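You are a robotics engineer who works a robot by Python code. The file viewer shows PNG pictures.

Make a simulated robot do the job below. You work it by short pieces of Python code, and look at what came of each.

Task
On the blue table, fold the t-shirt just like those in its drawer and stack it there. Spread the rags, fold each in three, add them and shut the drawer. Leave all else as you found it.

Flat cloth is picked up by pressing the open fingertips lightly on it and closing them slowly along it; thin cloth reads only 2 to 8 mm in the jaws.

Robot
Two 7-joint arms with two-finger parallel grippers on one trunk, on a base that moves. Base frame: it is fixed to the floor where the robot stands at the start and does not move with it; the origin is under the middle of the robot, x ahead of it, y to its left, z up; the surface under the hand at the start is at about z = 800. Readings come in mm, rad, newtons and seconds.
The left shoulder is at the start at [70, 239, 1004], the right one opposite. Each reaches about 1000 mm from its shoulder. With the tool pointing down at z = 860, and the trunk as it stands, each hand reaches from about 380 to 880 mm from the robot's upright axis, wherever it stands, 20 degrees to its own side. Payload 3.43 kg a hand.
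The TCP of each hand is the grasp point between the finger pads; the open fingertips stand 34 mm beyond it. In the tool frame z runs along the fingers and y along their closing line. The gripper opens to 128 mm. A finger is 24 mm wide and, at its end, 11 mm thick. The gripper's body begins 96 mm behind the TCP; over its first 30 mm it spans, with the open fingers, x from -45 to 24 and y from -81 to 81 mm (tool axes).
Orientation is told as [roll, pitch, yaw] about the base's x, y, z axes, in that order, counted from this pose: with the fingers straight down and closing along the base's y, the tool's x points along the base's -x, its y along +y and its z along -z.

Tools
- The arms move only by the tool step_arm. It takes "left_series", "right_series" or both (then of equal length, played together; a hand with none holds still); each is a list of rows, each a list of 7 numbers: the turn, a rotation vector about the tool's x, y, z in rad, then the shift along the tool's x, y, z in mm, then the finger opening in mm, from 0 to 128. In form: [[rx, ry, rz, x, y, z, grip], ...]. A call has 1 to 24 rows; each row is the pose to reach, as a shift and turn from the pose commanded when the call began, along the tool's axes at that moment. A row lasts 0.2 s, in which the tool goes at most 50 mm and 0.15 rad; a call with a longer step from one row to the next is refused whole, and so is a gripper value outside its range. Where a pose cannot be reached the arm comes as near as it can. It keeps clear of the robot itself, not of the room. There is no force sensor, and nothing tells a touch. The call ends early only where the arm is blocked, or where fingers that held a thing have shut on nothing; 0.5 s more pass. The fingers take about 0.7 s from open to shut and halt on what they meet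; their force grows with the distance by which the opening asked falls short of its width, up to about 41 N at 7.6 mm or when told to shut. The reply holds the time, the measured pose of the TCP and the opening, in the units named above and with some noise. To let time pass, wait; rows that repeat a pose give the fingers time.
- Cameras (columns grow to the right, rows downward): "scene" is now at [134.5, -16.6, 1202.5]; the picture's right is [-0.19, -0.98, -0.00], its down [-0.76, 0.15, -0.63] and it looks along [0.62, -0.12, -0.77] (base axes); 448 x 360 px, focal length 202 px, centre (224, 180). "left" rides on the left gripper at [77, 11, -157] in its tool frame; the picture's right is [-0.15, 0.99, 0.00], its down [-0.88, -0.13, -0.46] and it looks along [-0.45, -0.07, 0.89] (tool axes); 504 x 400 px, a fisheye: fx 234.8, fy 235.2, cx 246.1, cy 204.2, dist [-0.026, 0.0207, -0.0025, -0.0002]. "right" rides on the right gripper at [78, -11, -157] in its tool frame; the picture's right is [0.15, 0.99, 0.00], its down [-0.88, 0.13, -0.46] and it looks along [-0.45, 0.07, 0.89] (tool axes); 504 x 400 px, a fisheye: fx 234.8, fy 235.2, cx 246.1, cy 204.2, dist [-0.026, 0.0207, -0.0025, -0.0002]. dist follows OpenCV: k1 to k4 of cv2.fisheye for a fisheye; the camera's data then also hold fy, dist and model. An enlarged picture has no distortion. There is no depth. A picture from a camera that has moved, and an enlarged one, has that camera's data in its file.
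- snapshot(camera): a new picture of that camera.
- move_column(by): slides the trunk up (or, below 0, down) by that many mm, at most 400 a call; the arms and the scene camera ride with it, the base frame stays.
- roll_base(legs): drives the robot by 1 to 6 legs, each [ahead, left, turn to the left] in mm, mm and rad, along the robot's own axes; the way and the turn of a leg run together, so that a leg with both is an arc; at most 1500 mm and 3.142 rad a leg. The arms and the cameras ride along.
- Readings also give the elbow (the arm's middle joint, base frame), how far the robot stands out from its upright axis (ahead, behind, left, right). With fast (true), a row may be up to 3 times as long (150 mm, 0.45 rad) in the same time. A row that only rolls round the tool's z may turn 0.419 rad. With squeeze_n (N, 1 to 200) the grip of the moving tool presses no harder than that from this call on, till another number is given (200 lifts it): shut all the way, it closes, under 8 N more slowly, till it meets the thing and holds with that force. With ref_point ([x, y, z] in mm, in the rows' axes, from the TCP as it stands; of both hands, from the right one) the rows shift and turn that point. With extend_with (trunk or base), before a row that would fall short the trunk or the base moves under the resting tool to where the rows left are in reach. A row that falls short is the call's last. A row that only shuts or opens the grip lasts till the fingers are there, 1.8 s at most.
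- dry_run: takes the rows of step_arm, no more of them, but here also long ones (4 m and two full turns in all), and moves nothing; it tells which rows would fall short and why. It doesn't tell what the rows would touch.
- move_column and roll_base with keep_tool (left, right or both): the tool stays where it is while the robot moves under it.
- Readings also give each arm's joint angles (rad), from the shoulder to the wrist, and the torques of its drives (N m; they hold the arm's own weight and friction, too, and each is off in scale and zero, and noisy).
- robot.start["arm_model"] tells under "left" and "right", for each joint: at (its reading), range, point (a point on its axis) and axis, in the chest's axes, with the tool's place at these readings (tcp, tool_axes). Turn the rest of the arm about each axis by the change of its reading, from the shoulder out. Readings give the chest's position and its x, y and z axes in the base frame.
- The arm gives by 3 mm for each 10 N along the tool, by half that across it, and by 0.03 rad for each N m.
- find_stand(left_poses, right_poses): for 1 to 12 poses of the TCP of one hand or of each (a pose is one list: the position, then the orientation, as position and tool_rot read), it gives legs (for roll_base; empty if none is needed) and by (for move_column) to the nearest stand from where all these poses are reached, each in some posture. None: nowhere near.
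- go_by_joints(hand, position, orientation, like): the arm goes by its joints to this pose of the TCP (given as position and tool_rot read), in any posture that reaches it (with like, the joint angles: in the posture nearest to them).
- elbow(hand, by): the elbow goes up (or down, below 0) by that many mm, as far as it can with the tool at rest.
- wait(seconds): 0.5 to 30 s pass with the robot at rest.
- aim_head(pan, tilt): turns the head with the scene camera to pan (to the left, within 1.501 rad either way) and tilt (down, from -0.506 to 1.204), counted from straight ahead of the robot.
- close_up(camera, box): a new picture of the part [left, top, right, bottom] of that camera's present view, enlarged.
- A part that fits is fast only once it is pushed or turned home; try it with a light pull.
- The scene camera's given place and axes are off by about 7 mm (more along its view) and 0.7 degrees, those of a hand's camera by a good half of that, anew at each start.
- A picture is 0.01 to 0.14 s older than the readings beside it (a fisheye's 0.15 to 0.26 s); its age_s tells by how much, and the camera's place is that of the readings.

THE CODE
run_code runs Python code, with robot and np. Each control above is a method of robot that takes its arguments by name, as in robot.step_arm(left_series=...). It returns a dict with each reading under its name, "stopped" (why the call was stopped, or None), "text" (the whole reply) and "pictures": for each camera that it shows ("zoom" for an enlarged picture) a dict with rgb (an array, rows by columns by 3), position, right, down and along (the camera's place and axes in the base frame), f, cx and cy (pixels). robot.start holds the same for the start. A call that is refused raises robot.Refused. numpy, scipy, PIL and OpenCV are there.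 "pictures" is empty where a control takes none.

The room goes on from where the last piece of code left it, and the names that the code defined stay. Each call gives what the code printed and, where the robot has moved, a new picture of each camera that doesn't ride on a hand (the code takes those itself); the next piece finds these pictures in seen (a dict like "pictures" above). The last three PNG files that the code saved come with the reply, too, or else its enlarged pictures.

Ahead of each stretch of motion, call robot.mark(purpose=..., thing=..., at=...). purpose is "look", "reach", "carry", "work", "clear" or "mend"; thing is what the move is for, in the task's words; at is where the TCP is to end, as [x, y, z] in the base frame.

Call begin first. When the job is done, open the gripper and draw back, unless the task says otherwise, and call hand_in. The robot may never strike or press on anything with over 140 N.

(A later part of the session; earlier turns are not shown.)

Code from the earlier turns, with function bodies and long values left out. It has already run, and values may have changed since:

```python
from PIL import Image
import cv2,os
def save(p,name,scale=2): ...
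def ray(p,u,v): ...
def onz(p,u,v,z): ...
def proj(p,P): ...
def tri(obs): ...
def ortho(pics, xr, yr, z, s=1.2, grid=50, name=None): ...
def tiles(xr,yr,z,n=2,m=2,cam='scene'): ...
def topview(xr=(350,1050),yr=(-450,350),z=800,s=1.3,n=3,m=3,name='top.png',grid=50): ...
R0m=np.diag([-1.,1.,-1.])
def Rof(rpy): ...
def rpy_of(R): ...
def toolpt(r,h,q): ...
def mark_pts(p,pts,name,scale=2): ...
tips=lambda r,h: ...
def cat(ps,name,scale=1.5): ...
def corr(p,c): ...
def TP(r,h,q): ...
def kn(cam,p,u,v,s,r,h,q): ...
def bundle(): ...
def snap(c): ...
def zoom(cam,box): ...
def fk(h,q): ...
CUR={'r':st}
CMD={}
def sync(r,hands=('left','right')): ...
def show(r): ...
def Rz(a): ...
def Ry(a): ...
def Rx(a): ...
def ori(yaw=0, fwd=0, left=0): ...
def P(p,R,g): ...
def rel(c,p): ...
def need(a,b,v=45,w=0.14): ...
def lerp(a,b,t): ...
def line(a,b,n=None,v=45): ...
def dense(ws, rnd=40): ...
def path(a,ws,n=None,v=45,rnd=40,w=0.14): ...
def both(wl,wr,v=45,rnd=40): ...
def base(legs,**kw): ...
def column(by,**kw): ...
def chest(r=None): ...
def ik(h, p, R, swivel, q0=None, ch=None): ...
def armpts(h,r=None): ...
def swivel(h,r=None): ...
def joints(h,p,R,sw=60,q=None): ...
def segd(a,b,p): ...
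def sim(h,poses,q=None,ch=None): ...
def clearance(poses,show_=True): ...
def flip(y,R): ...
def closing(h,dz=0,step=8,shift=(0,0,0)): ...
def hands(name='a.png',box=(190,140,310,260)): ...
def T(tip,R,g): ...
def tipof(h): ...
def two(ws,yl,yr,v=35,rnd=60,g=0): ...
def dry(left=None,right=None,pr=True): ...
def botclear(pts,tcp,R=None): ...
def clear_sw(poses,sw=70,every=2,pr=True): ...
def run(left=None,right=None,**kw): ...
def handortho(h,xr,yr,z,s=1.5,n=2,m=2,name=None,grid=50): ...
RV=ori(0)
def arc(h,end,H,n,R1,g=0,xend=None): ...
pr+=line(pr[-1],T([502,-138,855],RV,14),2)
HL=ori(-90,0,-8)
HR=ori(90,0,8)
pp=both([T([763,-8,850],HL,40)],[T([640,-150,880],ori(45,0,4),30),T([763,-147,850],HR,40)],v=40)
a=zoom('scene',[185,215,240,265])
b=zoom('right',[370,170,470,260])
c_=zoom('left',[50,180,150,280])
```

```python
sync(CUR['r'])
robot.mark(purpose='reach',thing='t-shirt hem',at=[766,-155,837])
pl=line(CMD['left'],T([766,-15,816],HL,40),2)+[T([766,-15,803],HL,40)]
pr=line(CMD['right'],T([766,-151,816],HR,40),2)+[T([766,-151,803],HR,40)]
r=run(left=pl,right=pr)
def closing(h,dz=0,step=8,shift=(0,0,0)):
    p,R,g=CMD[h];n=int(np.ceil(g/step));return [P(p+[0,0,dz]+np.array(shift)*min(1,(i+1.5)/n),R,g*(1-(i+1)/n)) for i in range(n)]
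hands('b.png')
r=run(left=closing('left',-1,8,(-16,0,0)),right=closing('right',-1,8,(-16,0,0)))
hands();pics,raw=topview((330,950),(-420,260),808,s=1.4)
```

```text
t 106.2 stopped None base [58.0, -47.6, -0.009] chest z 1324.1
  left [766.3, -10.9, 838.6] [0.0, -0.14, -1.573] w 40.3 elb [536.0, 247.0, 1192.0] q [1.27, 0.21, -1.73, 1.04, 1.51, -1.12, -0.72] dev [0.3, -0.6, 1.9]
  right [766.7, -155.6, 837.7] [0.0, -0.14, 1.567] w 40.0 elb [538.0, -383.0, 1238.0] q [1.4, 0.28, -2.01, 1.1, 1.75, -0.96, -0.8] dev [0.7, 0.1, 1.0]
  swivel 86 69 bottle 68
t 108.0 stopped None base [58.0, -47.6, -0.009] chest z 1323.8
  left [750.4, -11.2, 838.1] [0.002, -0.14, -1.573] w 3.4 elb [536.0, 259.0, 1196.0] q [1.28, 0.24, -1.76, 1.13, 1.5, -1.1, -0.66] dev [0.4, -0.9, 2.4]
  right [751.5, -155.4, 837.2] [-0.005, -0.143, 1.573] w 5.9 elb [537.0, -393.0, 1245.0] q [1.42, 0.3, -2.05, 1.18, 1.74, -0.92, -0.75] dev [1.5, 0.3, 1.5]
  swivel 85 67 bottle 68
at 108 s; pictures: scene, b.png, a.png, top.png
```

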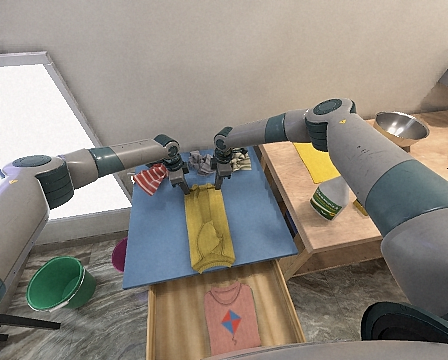

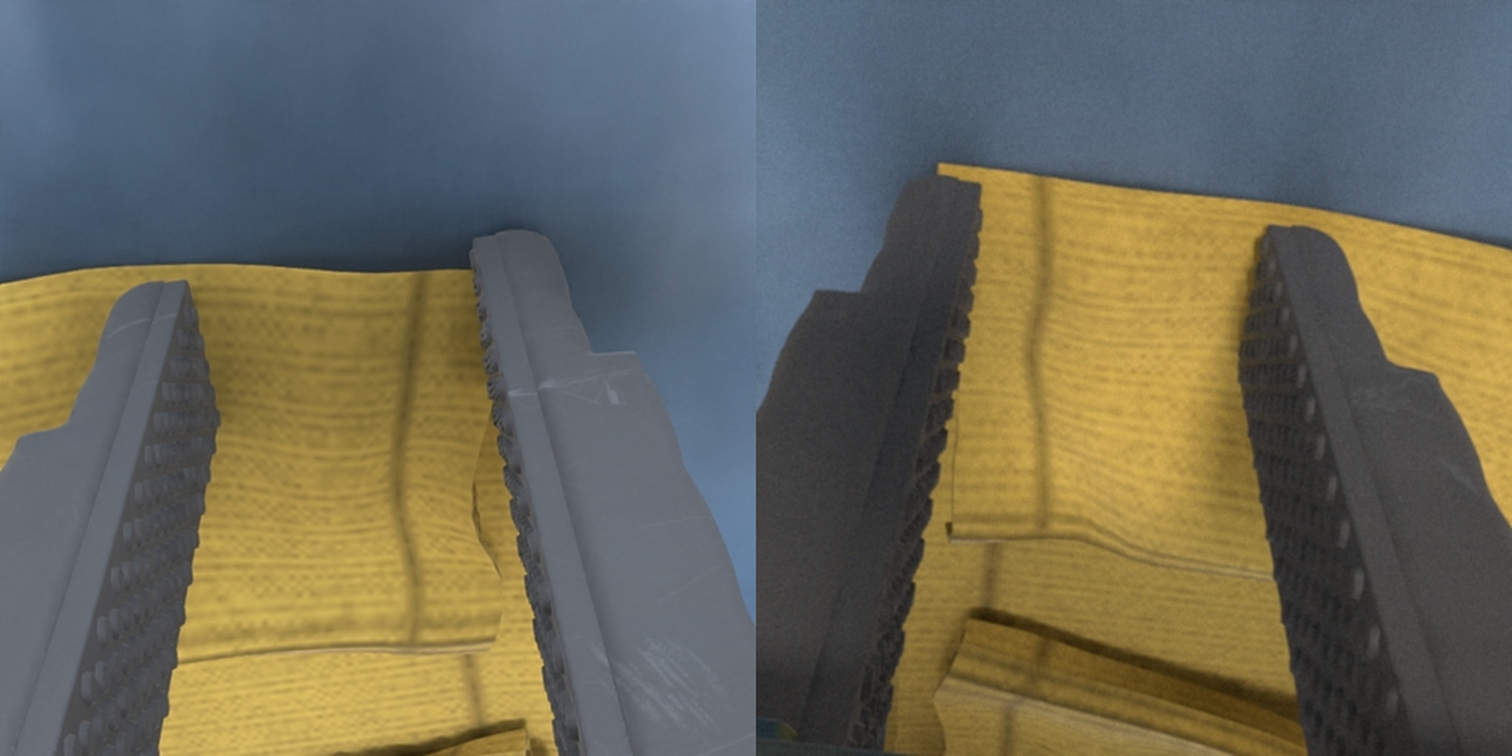

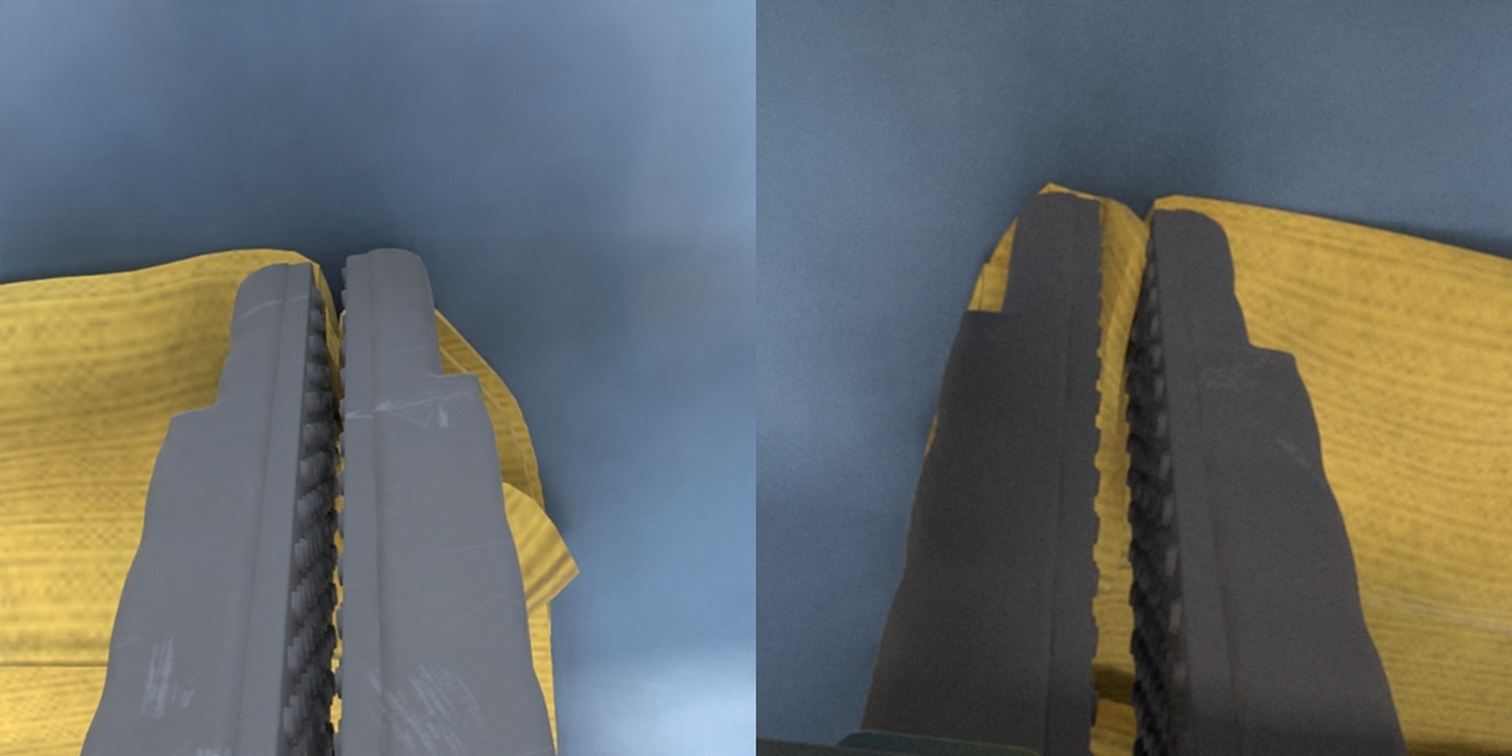

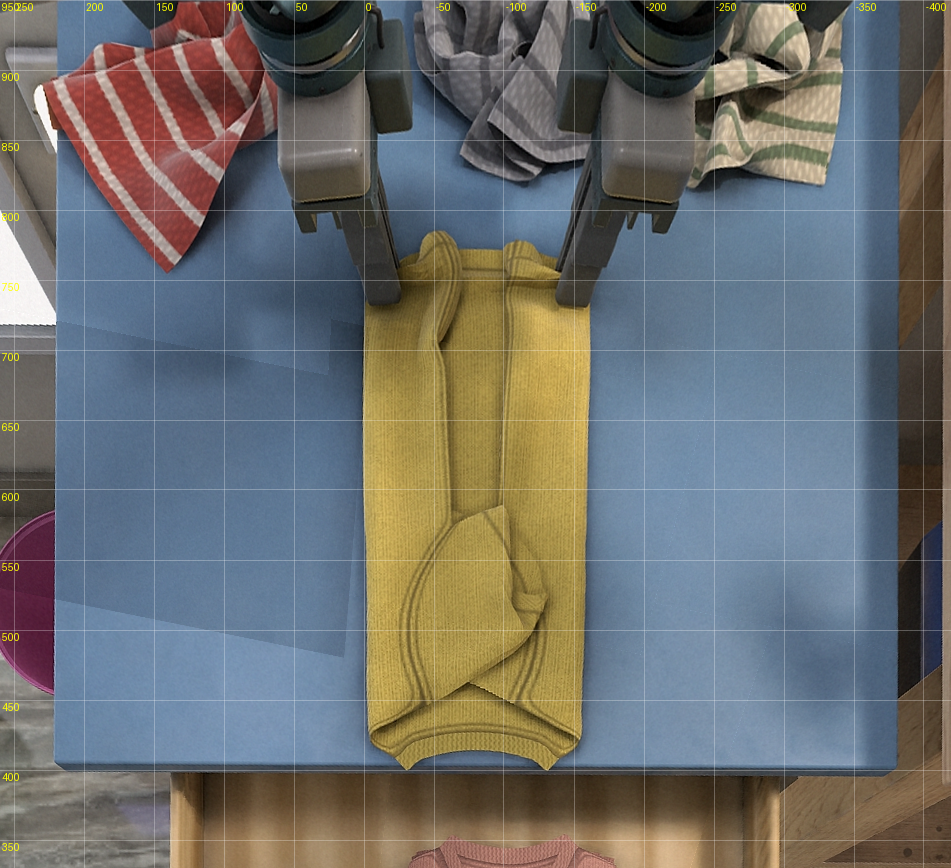

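```python
robot.mark(purpose='work',thing='t-shirt (fold in half)',at=[457,-152,858])
pl=arc('left',[468,-12,826],118,18,ori(-90,20,-8));pr=arc('right',[468,-147,826],118,18,ori(90,20,8))
print(dry(left=pl,right=pr));clear_sw(pr,68)
r=run(left=pl[:11],right=pr[:11])
hands(box=(100,60,400,330));pics,raw=topview((330,950),(-420,260),808,s=1.4)
```

```text
DRY every row is in reach
True
bottle clearance at swivel 68 [69, 81, 95, 106, 111, 108, 94, 70, 39, 24]
t 110.8 stopped None base [57.9, -47.6, -0.009] chest z 1327.4
  left [559.2, -9.0, 962.4] [0.204, -0.14, -1.569] w 3.4 elb [525.0, 353.0, 1266.0] q [1.44, 0.47, -1.82, 2.14, 1.06, -1.28, 0.22] dev [0.6, -0.6, 0.9]
  right [559.0, -153.1, 961.3] [-0.211, -0.138, 1.571] w 4.7 elb [511.0, -480.0, 1357.0] q [1.69, 0.52, -2.16, 2.2, 1.05, -0.99, 0.28] dev [0.4, -0.1, -0.2]
  swivel 84 65 bottle 120
at 111 s; pictures: scene, a.png, top.png
```

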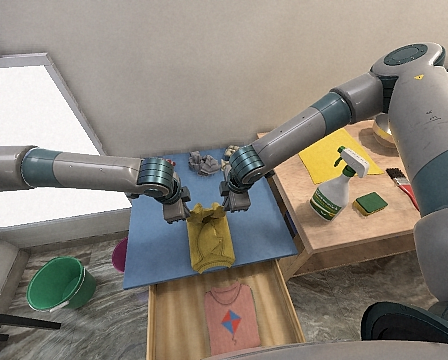

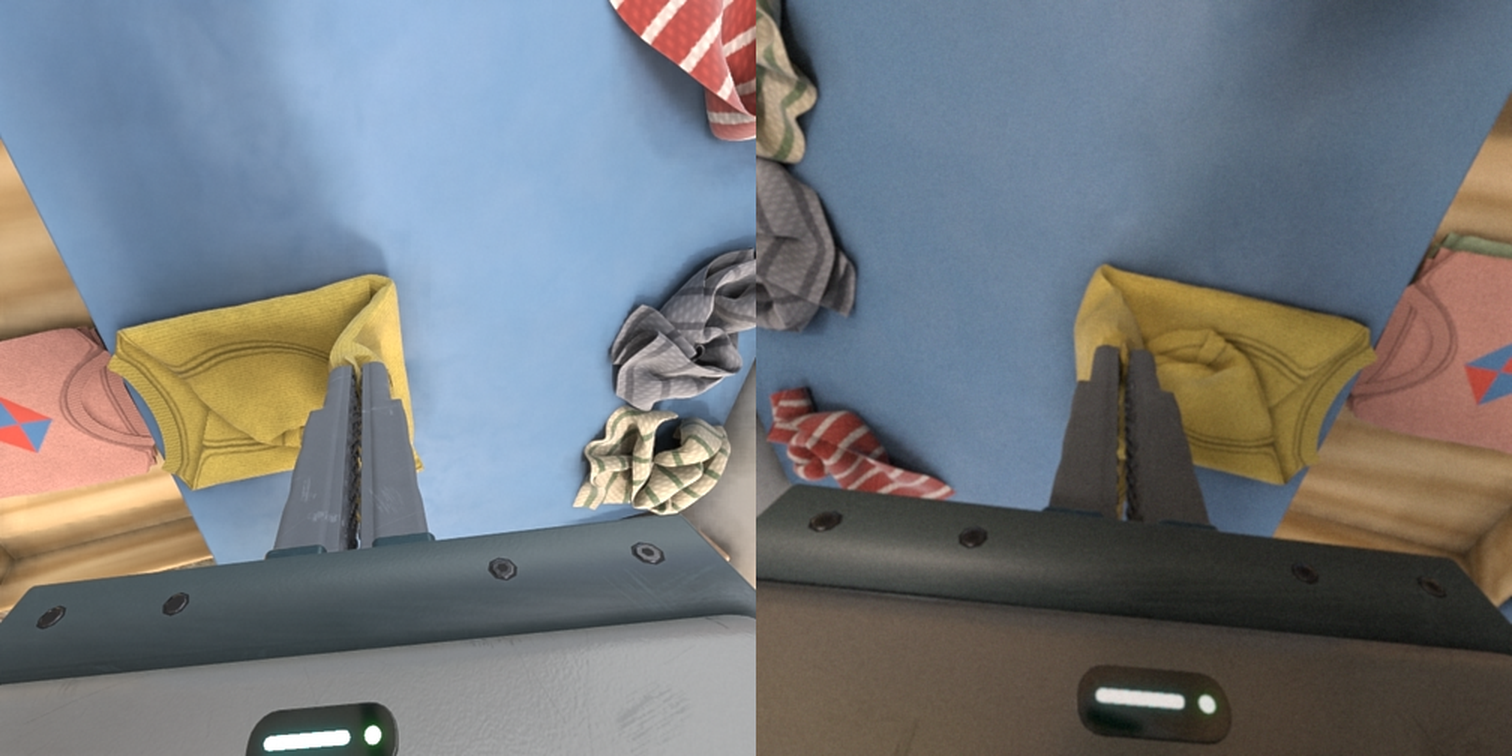

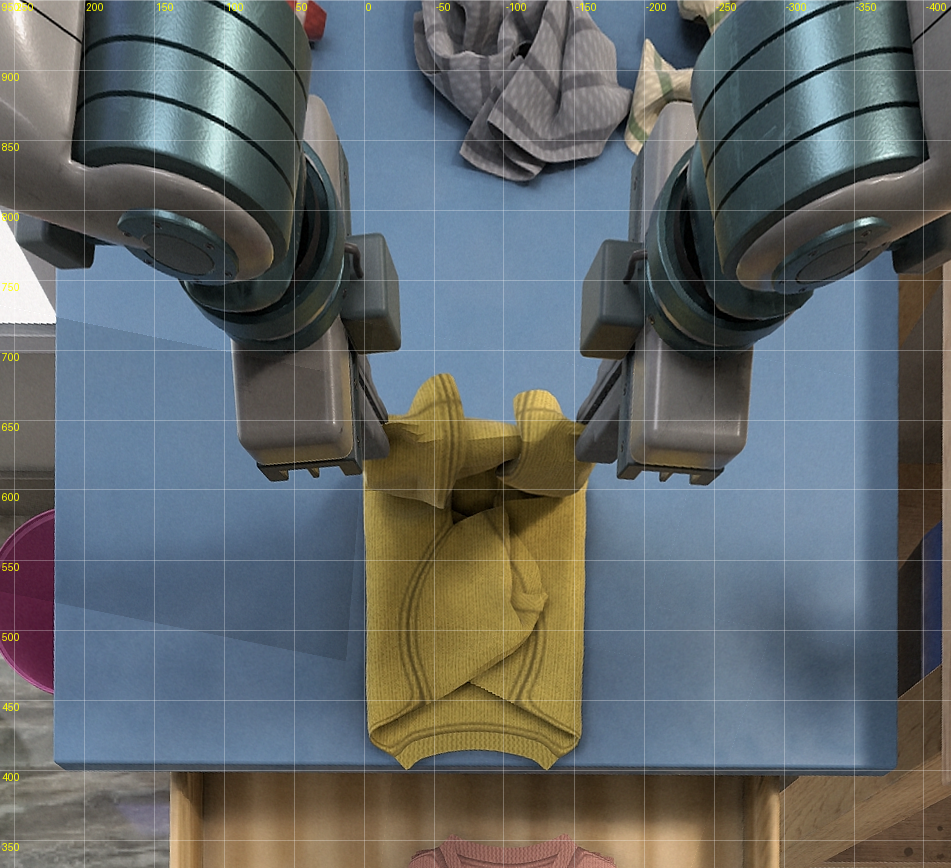

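```python
pr2=[T(p[0]+34*p[1][:,2],ori(90,12.2+7.8*(i+1)/7,8-6*(i+1)/7),0) for i,p in enumerate(pr[11:])]
clear_sw(pr2,70,1)
r=run(left=pl[11:],right=pr2)
hands(box=(100,60,400,330));pics,raw=topview((330,950),(-420,260),815,s=1.4)
```

```text
bottle clearance at swivel 70 [98, 91, 82, 72, 58, 45, 36, 36]
t 112.9 stopped None base [57.9, -47.6, -0.009] chest z 1323.6
  left [455.9, -8.2, 858.4] [0.346, -0.138, -1.572] w 3.4 elb [503.0, 325.0, 1155.0] q [1.18, 0.39, -2.02, 2.3, 0.52, -1.46, 0.56] dev [-0.5, -0.6, 0.8]
  right [456.6, -148.6, 857.2] [-0.349, -0.033, 1.574] w 4.7 elb [515.0, -434.0, 1210.0] q [1.34, 0.4, -2.22, 2.34, 0.55, -1.41, 0.64] dev [0.2, -0.5, -0.7]
  swivel 87 73 bottle 22
at 113 s; pictures: scene, a.png, top.png
```

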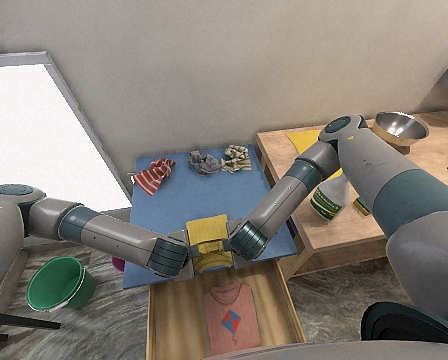

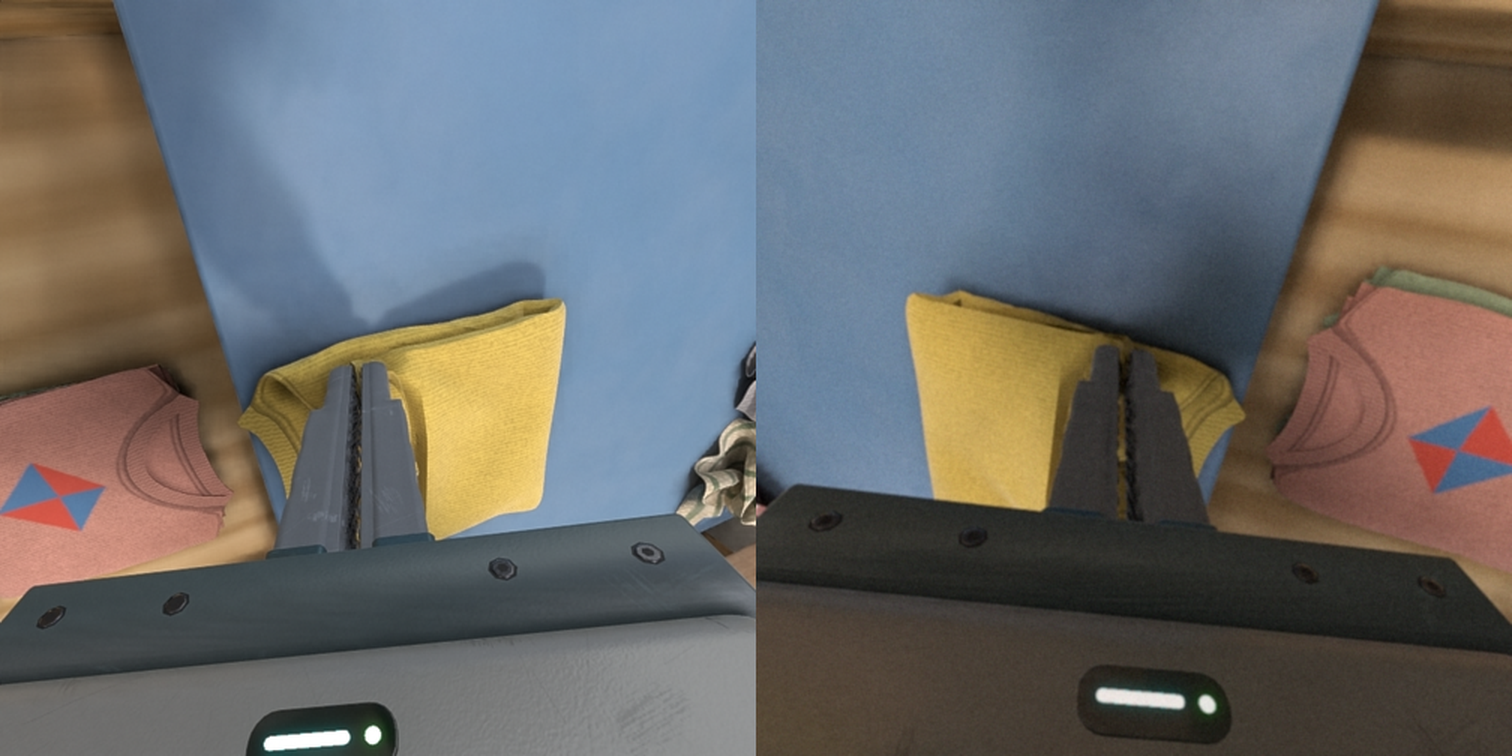

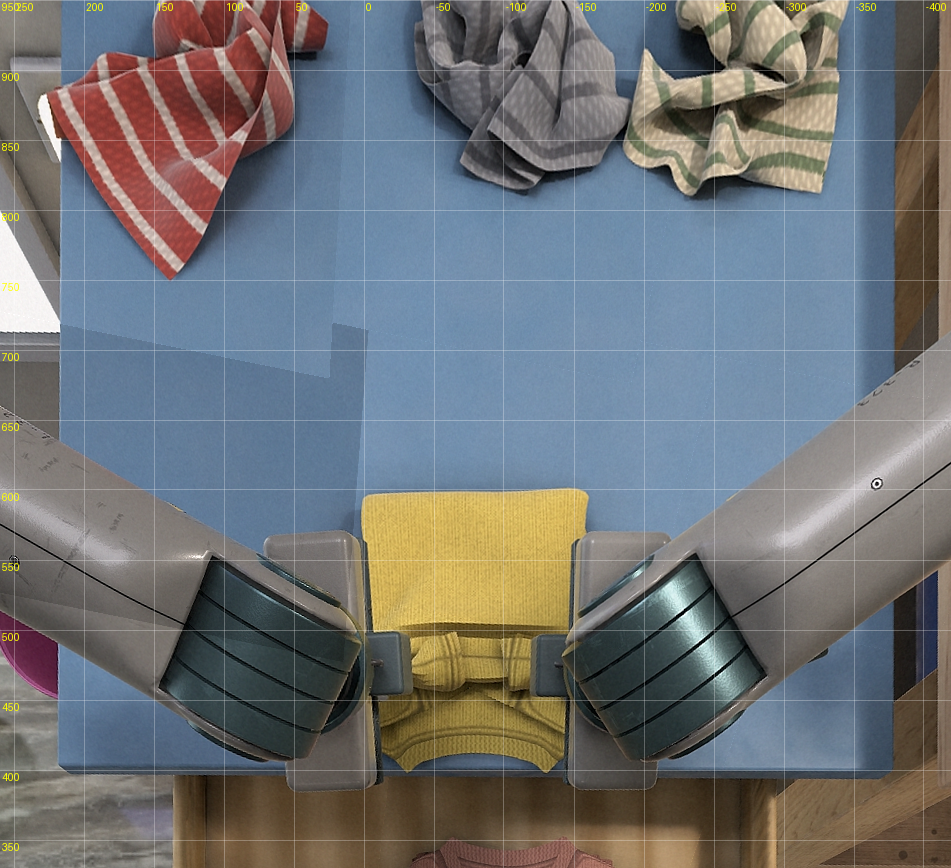

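```python
robot.mark(purpose='work',thing='t-shirt (smooth the hem)',at=[412,-148,854])
r=robot.elbow(hand='right',by=70);show(r);print(swivel('right'))
pp={}
for h,y,yaw,lt in(('left',-14,-90,-6),('right',-145,90,3)):
    a=[T([470,y,827],ori(yaw,13,lt),12),T([474,y,827],ori(yaw,6,lt),24),T([474,y,824],ori(yaw,0,lt),30)]
    a+=line(a[-1],T([404,y,821],ori(yaw,0,lt),30),6)
    a+=path(a[-1],[T([404,y,865],ori(yaw,0,lt),30),T([560,y,880],ori(yaw,0,lt),0),T([630,y,850],ori(yaw,0,lt),0)],n=7)
    pp[h]=a
clear_sw(pp['right'],70,1)
r=run(**pp)
hands(box=(60,60,400,330));pics,raw=topview((330,950),(-420,260),815,s=1.4)
```

```text
t 114.0 stopped None base [57.9, -47.6, -0.009] chest z 1323.7
  left [456.0, -8.0, 858.4] [0.346, -0.138, -1.572] w 3.4 elb [503.0, 325.0, 1155.0] q [1.18, 0.39, -2.02, 2.3, 0.52, -1.46, 0.56] dev [-0.4, -0.4, 0.8]
  right [456.2, -147.9, 857.4] [-0.351, -0.033, 1.574] w 4.7 elb [546.0, -373.0, 1273.0] q [1.51, 0.24, -2.44, 2.34, 0.53, -1.27, 0.89] dev [-0.2, 0.2, -0.5]
56.884971105032015
bottle clearance at swivel 70 [41, 48, 51, 49, 47, 46, 44, 42, 40, 64, 77, 80, 83, 83, 79, 73, 73]
t 117.8 stopped None base [58.0, -47.6, -0.009] chest z 1320.9
  left [629.3, -10.7, 884.1] [-0.009, -0.103, -1.571] w 0.0 elb [532.0, 318.0, 1235.0] q [1.38, 0.38, -1.85, 1.69, 1.37, -1.15, -0.21] dev [-0.7, -0.3, 0.3]
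  right [629.4, -147.2, 883.5] [0.0, -0.049, 1.573] w 0.0 elb [532.0, -431.0, 1300.0] q [1.56, 0.4, -2.12, 1.73, 1.47, -0.98, -0.22] dev [-0.6, -0.4, -0.5]
  swivel 82 66 bottle 90
at 118 s; pictures: scene, a.png, top.png
```

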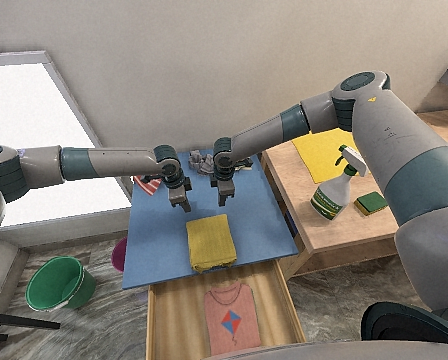

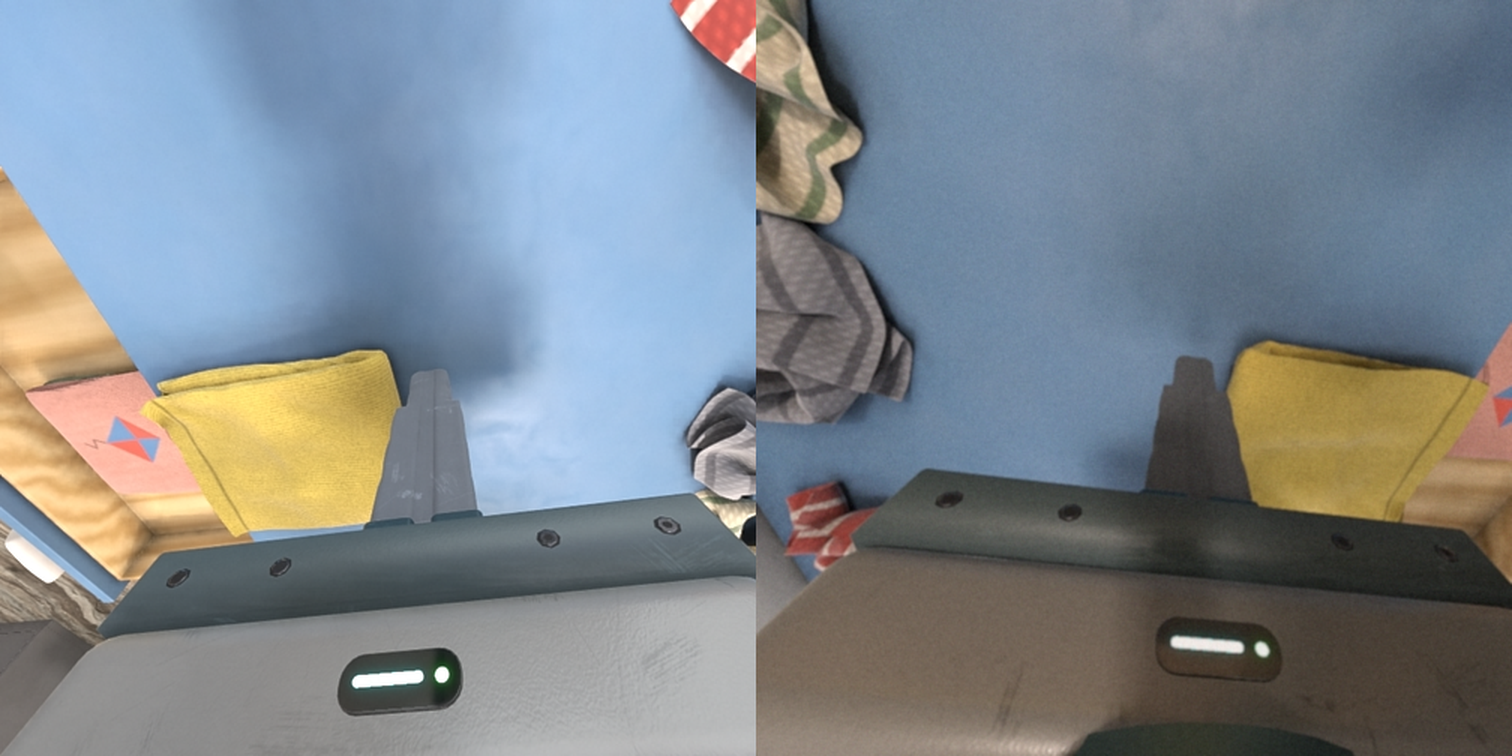

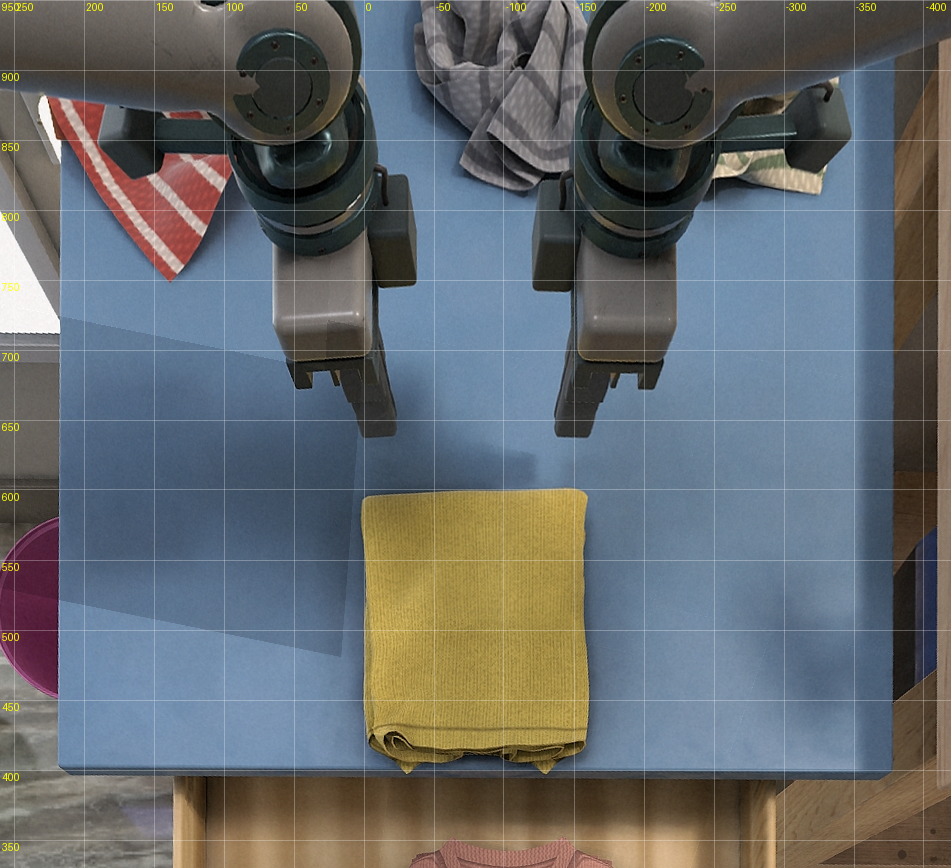

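```python
sync(CUR['r'])
def ori2(yaw=0,fwd=0,left=0): return Ry(-fwd)@Rx(left)@Rz(yaw)@R0m
robot.mark(purpose='work',thing='t-shirt (slide to the edge)',at=[570,-140,837])
pp={}
for h,y,yaw,lt in(('left',-18,-90,-6),('right',-140,90,5)):
    R=ori(yaw,0,lt);a=path(CMD[h],[T([620,y,815],R,0),T([614,y,804],R,0)],n=3,rnd=8)
    a+=line(a[-1],T([570,y,804],R,0),4)
    a+=path(a[-1],[T([578,y,812],R,0),T([578,y,880],R,30)],n=3,rnd=8);pp[h]=a
r=run(**pp)
pics,raw=topview((130,750),(-420,260),810,s=1.4)
```

```text
t 120.4 stopped None base [57.9, -47.6, -0.009] chest z 1323.5
  left [578.3, -14.4, 912.9] [0.003, -0.105, -1.571] w 29.8 elb [531.0, 331.0, 1249.0] q [1.41, 0.41, -1.85, 1.89, 1.31, -1.19, -0.03] dev [0.3, 0.0, -0.9]
  right [578.2, -143.5, 913.6] [0.0, -0.094, 1.573] w 30.1 elb [523.0, -456.0, 1316.0] q [1.59, 0.46, -2.1, 1.94, 1.39, -0.98, -0.06] dev [0.2, -0.5, -0.3]
  swivel 82 68 bottle 94
at 120 s; pictures: scene, top.png
```

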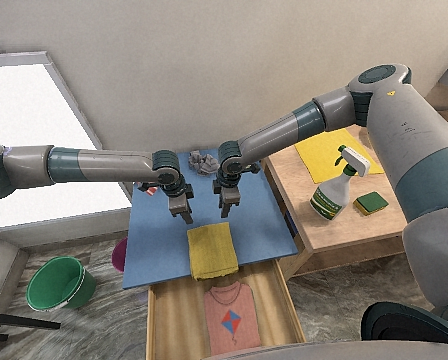

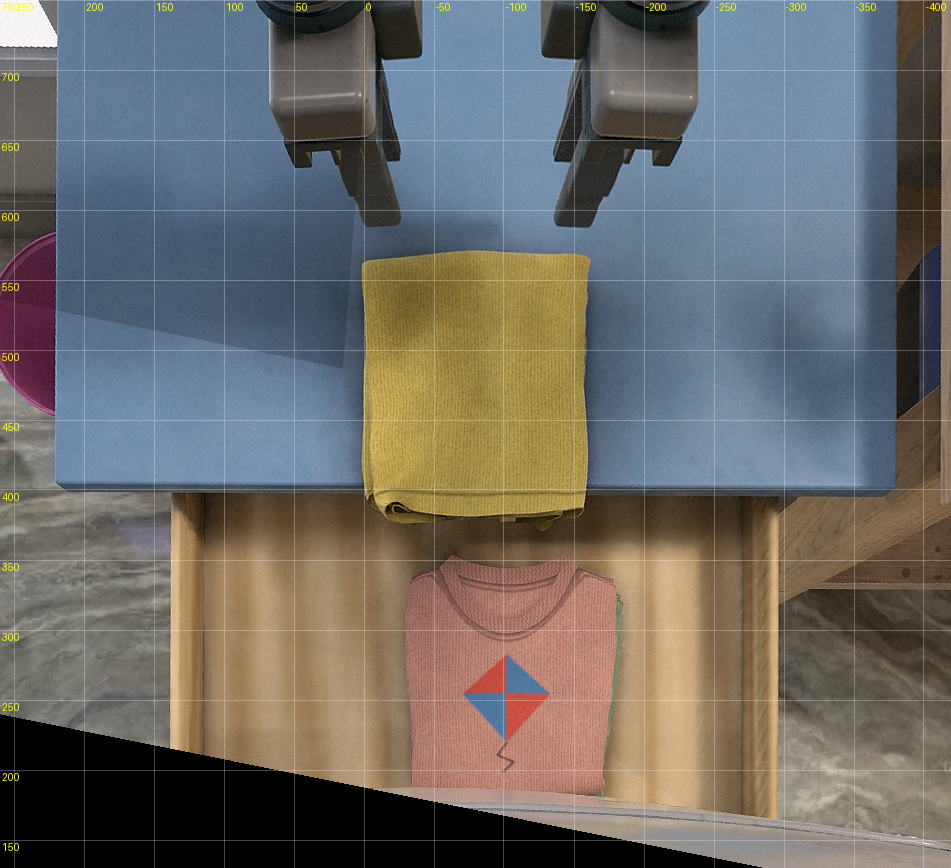

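```python
a=zoom('scene',[185,255,245,295]);b=zoom('left',[90,170,200,280]);c_=zoom('right',[310,160,420,270]);save(a,'a.png');cat([b,c_],'b.png')
```

```text
at 120 s; pictures: a.png, b.png
```

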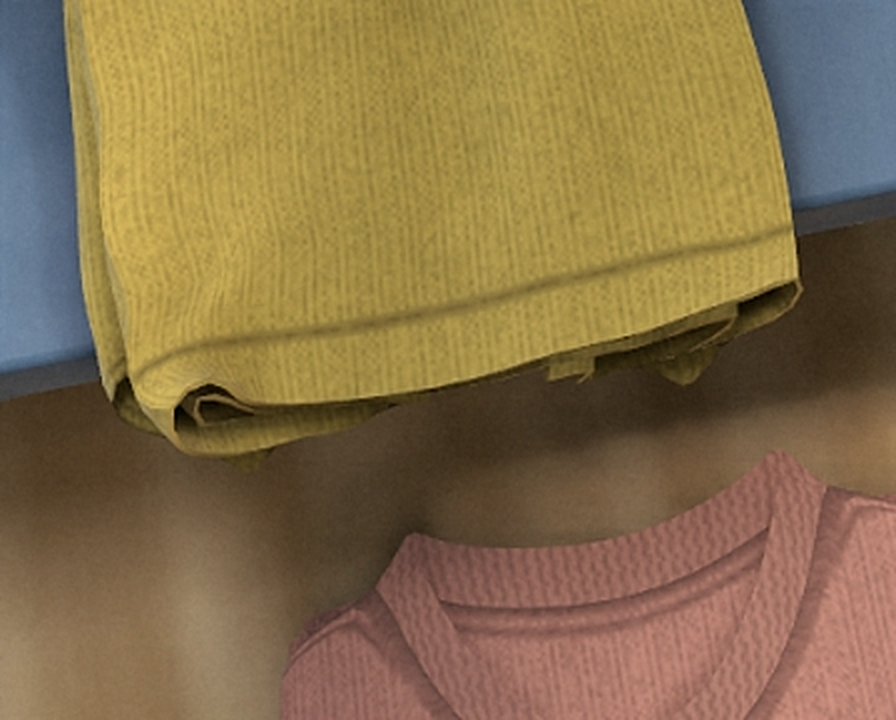

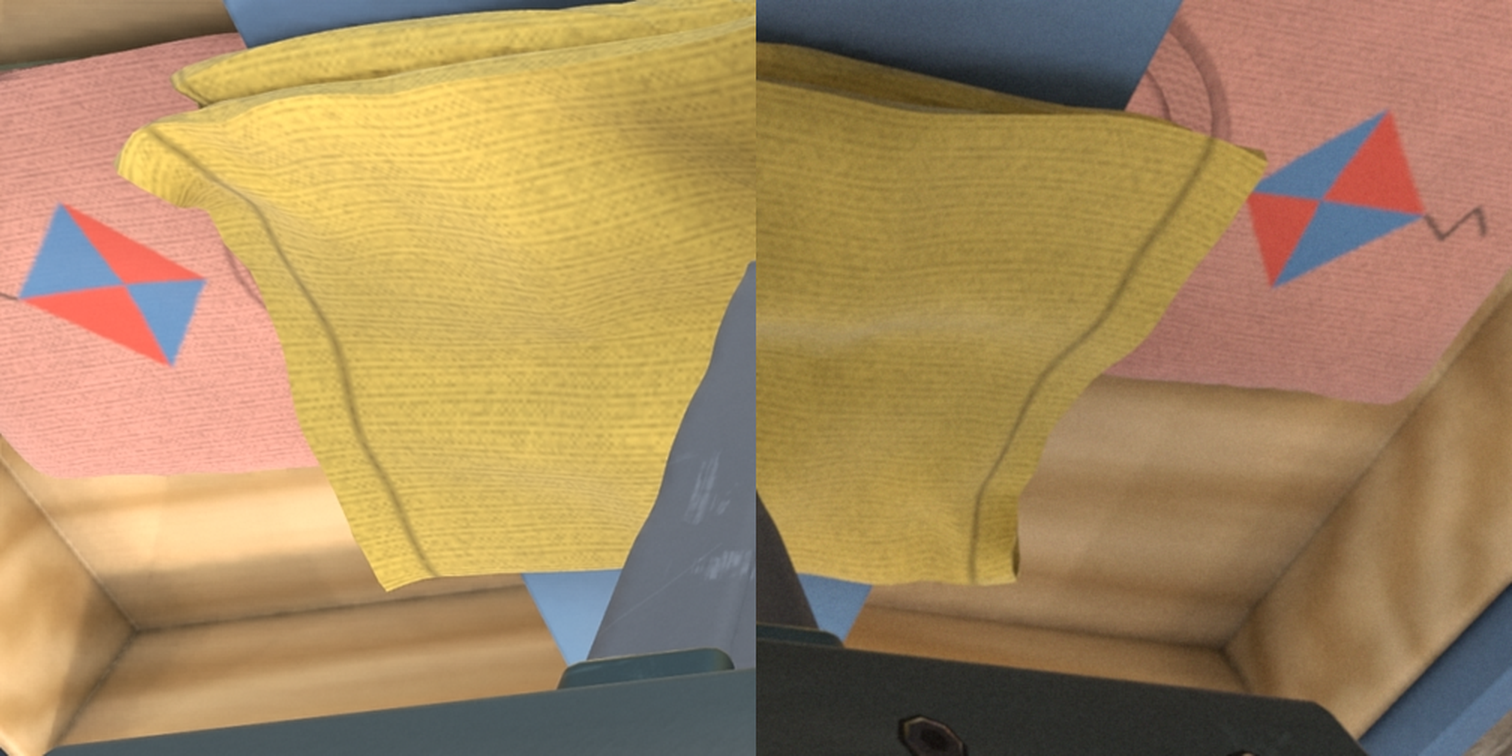

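```python
robot.mark(purpose='reach',thing='folded t-shirt',at=[376,-145,816])
r=base([[-205,6,0.009]])
GL=lambda f:ori2(-90,f,-11);GR=lambda f:ori2(90,f,11)
def pair(ws,yl,yr,g):
    return [T([x,yl+dy,z],GL(f),g) for x,dy,z,f in ws],[T([x,yr+dy,z],GR(f),g) for x,dy,z,f in ws]
wl,wr=pair([(345,0,850,55),(355,0,809,76),(409,0,809,76),(405,0,900,35),(385,-10,970,0),(230,-22,930,0),(190,-22,865,0),(280,-22,810,-12),(335,-22,728,-20)],-21,-139,70)
pp=both(wl,wr,rnd=10)
for h in pp:
    o=sim(h,pp[h]);print(h)
    for x,p in list(zip(o,pp[h]))[::3]: print(p[0].round(),x[0].round(2),x[1][3].round(),round(x[2],1),round(botclear(x[1],p[0],p[1])) if h=='right' else '')
dry(**pp)
pics,raw=topview((100,520),(-330,180),703,s=1.8,n=2,m=2)
```

```text
t 122.8 stopped None base [-142.3, -40.4, -0.001] chest z 1323.5
  left [375.0, -3.3, 912.8] [0.003, -0.105, -1.564] w 29.8 elb [324.0, 342.0, 1249.0] q [1.41, 0.41, -1.85, 1.89, 1.31, -1.19, -0.03] dev [0.0, 0.0, 0.0]
  right [376.1, -131.6, 913.1] [-0.003, -0.091, 1.579] w 30.1 elb [323.0, -445.0, 1316.0] q [1.59, 0.46, -2.1, 1.94, 1.38, -0.99, -0.06] dev [0.0, 0.0, 0.0]
left
[367.  -5. 907.] [ 1.39  0.42 -1.89  1.99  1.09 -1.19  0.11] [ 325.  345. 1241.] 0.0 
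[342. -10. 888.] [ 1.26  0.39 -2.01  2.2   0.42 -1.41  0.45] [ 313.  336. 1186.] 0.0 
[319. -14. 866.] [ 1.09  0.31 -2.21  2.19 -0.2  -1.7   0.56] [ 288.  306. 1112.] 0.0 
[347. -15. 817.] [ 0.96  0.23 -2.36  1.85 -0.57 -1.78  0.65] [ 262.  274. 1062.] 0.0 
[381. -15. 870.] [ 1.17  0.33 -2.19  2.09 -0.14 -1.55  0.57] [ 303.  313. 1145.] 0.1 
[386. -15. 932.] [ 1.41  0.4  -2.01  2.18  0.52 -1.29  0.44] [ 327.  340. 1244.] 0.0 
[385. -22. 984.] [ 1.58  0.42 -1.91  2.02  1.25 -1.09  0.11] [ 333.  344. 1317.] 0.0 
[298. -31. 981.] [ 1.57  0.39 -1.91  2.16  1.33 -1.1   0.24] [ 337.  334. 1313.] 0.0 
[196. -37. 909.] [ 1.39  0.31 -2.02  2.32  0.98 -1.17  0.57] [ 337.  302. 1235.] 0.0 
[295. -37. 832.] [ 1.36  0.32 -2.05  1.8   1.48 -0.91 -0.07] [ 332.  305. 1219.] 0.0 
right
[ 368. -134.  907.] [ 1.58  0.48 -2.14  2.04  1.12 -0.98  0.14] [ 323. -451. 1308.] 0.0 165
[ 343. -140.  888.] [ 1.39  0.51 -2.19  2.27  0.35 -1.28  0.52] [ 306. -467. 1235.] 0.0 139
[ 319. -145.  866.] [ 1.15  0.48 -2.33  2.27 -0.3  -1.63  0.62] [ 276. -457. 1144.] 0.0 145
[ 347. -145.  817.] [ 0.99  0.39 -2.42  1.92 -0.67 -1.74  0.7 ] [ 253. -424. 1081.] 0.0 173
[ 381. -145.  870.] [ 1.24  0.49 -2.31  2.16 -0.24 -1.47  0.64] [ 290. -460. 1175.] 0.1 135
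[ 386. -146.  932.] [ 1.55  0.55 -2.22  2.26  0.43 -1.13  0.51] [ 308. -481. 1296.] 0.0 163
[ 385. -153.  984.] [ 1.84  0.53 -2.27  2.11  1.28 -0.78  0.07] [ 304. -473. 1404.] 0.0 213
[ 298. -162.  981.] [ 1.86  0.55 -2.32  2.27  1.34 -0.77  0.14] [ 298. -482. 1411.] 0.1 223
[ 196. -167.  909.] [ 1.6   0.55 -2.34  2.45  0.84 -0.93  0.54] [ 307. -483. 1310.] 0.0 179
[ 295. -167.  832.] [ 1.62  0.41 -2.48  1.91  1.64 -0.55 -0.24] [ 331. -430. 1316.] 0.0 148
DRY every row is in reach
at 123 s; pictures: scene, top.png
```

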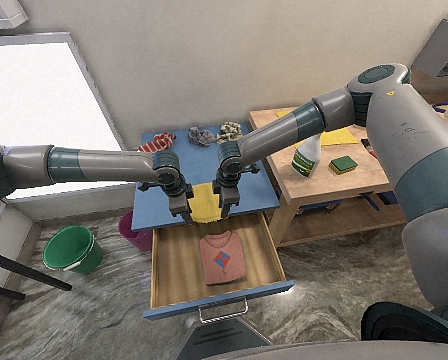

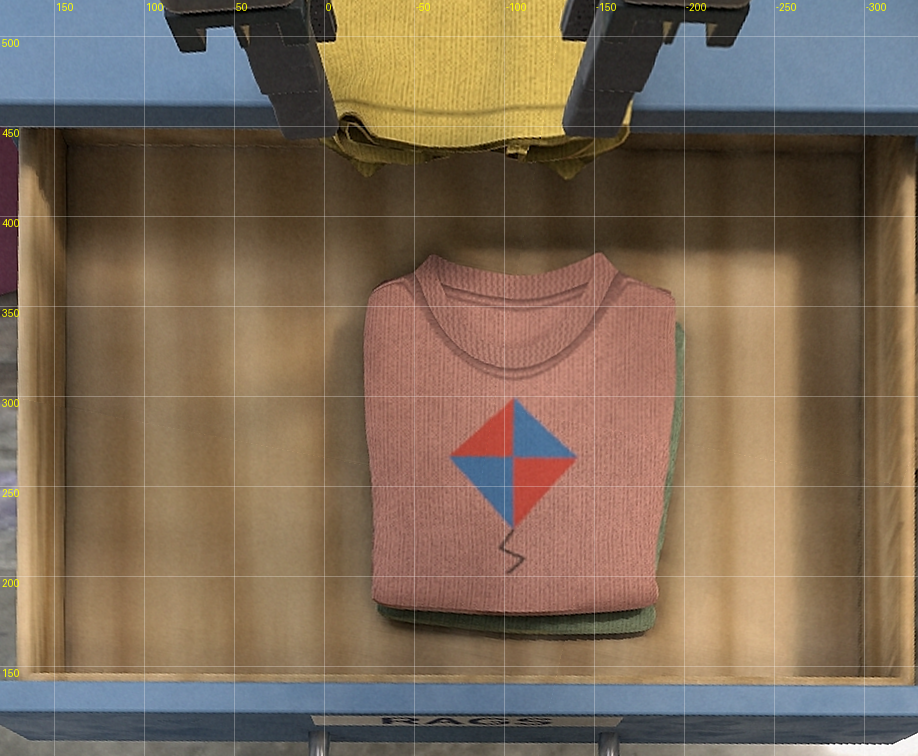

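```python
STK=(pics,raw)
wl,wr=pair([(345,0,852,50),(356,0,810,76)],-21,-139,76)
r=run(**both(wl,wr,rnd=25))
L8=snap('left');R8=snap('right')
a,b=hands(box=(150,100,350,300))
pts=[[412,y,800] for y in range(-200,60,20)]
mark_pts(a,pts+[[409,-21,809],[409,-139,809]],'a.png',1.5);mark_pts(b,pts+[[409,-21,809],[409,-139,809]],'b.png',1.5)
cat([np.array(Image.open('a.png')),np.array(Image.open('b.png'))],'a.png',1);os.remove('b.png')
```

```text
t 125.6 stopped None base [-142.2, -40.4, -0.001] chest z 1323.3
  left [323.1, -14.5, 818.1] [1.332, -0.045, -1.759] w 76.9 elb [217.0, 308.0, 1027.0] q [0.82, 0.32, -2.2, 1.88, -0.72, -1.72, 0.49] dev [-0.5, 0.0, 0.0]
  right [323.4, -145.5, 818.4] [-1.333, -0.045, 1.756] w 76.9 elb [176.0, -477.0, 1035.0] q [0.76, 0.54, -2.11, 1.95, -0.86, -1.59, 0.47] dev [-0.2, -0.0, 0.3]
  swivel 95 89 bottle 231
at 126 s; pictures: scene, a.png
```

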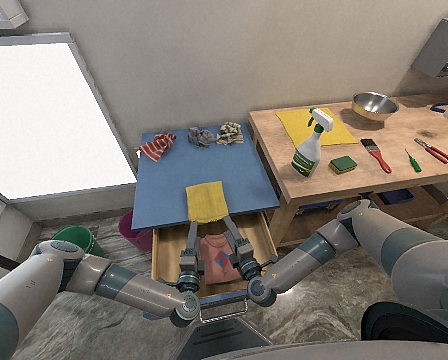

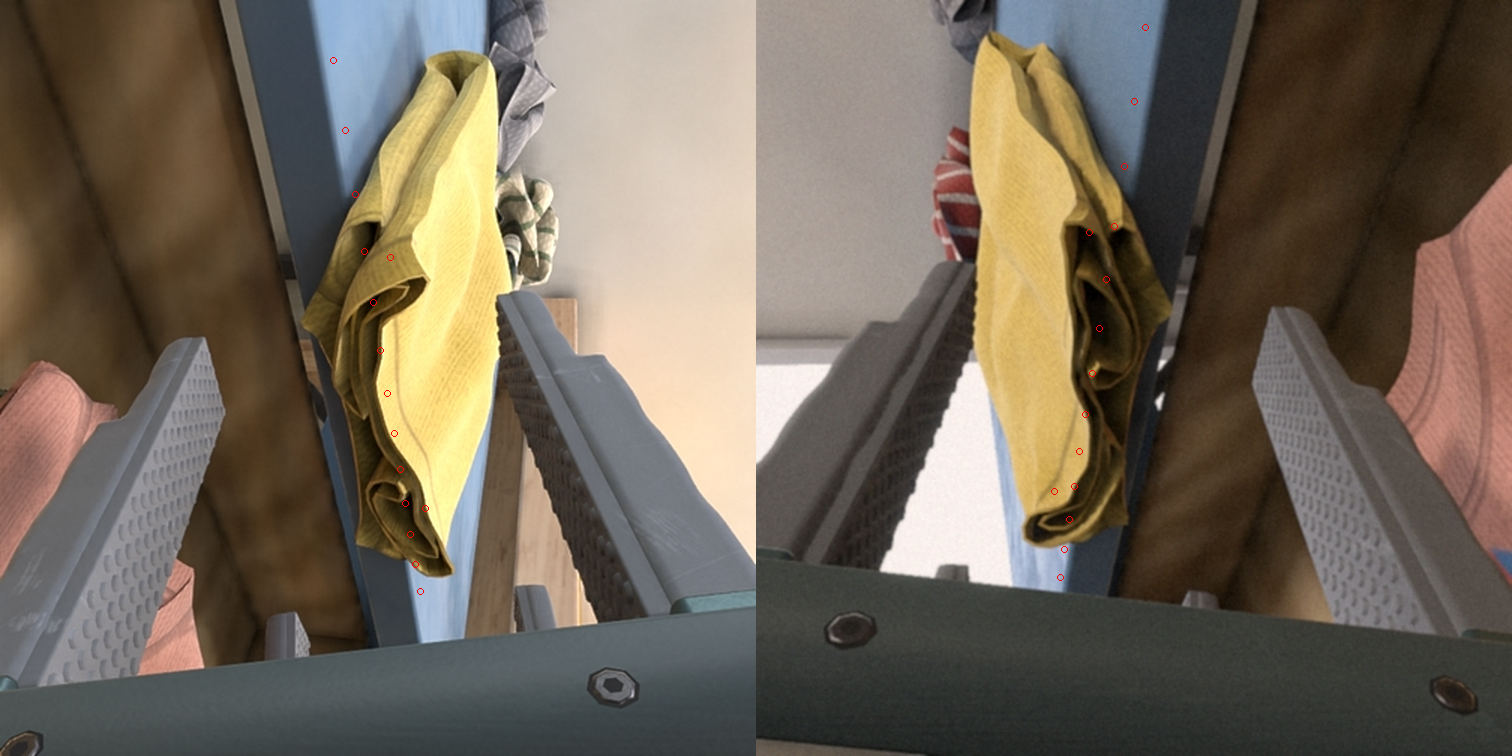

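```python
s=1.5
print('collar L',tri([(a,304/s,322/s),(b,371/s,523/s)]),'collar R',tri([(a,357/s,545/s),(b,414/s,316/s)]))
print('hem R',tri([(a,451/s,574/s),(b,310/s,225/s)]),'hem L',tri([(a,428/s,279/s),(b,268/s,515/s)]))
sync(CUR['r'])
robot.mark(purpose='reach',thing='folded t-shirt',at=[372,-146,815])
pl=line(CMD['left'],T([405,-22,807],GL(76),76),2);pr=line(CMD['right'],T([405,-138,807],GR(76),76),2)
pl+=[P(pl[-1][0],pl[-1][1],g) for g in(55,36,18,0)];pr+=[P(pr[-1][0],pr[-1][1],g) for g in(55,36,18,0)]
r=run(left=pl,right=pr)
hands(box=(150,100,350,300));
```

```text
collar L (array([383. , -28.4, 785.2]), [0.2, 0.2]) collar R (array([ 377.8, -127.7,  788.1]), [0.0, 0.0])
hem R (array([ 386.6, -152.3,  821.5]), [0.0, 0.0]) hem L (array([396.3, -21.7, 823.2]), [0.1, 0.1])
t 132.7 stopped None base [-142.2, -40.4, -0.001] chest z 1323.2
  left [373.1, -15.8, 815.8] [1.326, -0.045, -1.756] w 7.1 elb [220.0, 318.0, 1034.0] q [0.83, 0.35, -2.1, 1.81, -0.69, -1.58, 0.48] dev [0.5, -0.3, 0.7]
  right [372.0, -144.7, 814.9] [-1.33, -0.049, 1.756] w 5.9 elb [191.0, -475.0, 1047.0] q [0.81, 0.54, -2.07, 1.88, -0.8, -1.49, 0.5] dev [-0.6, -0.2, -0.2]
  swivel 93 85 bottle 216
at 133 s; pictures: scene, a.png
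```

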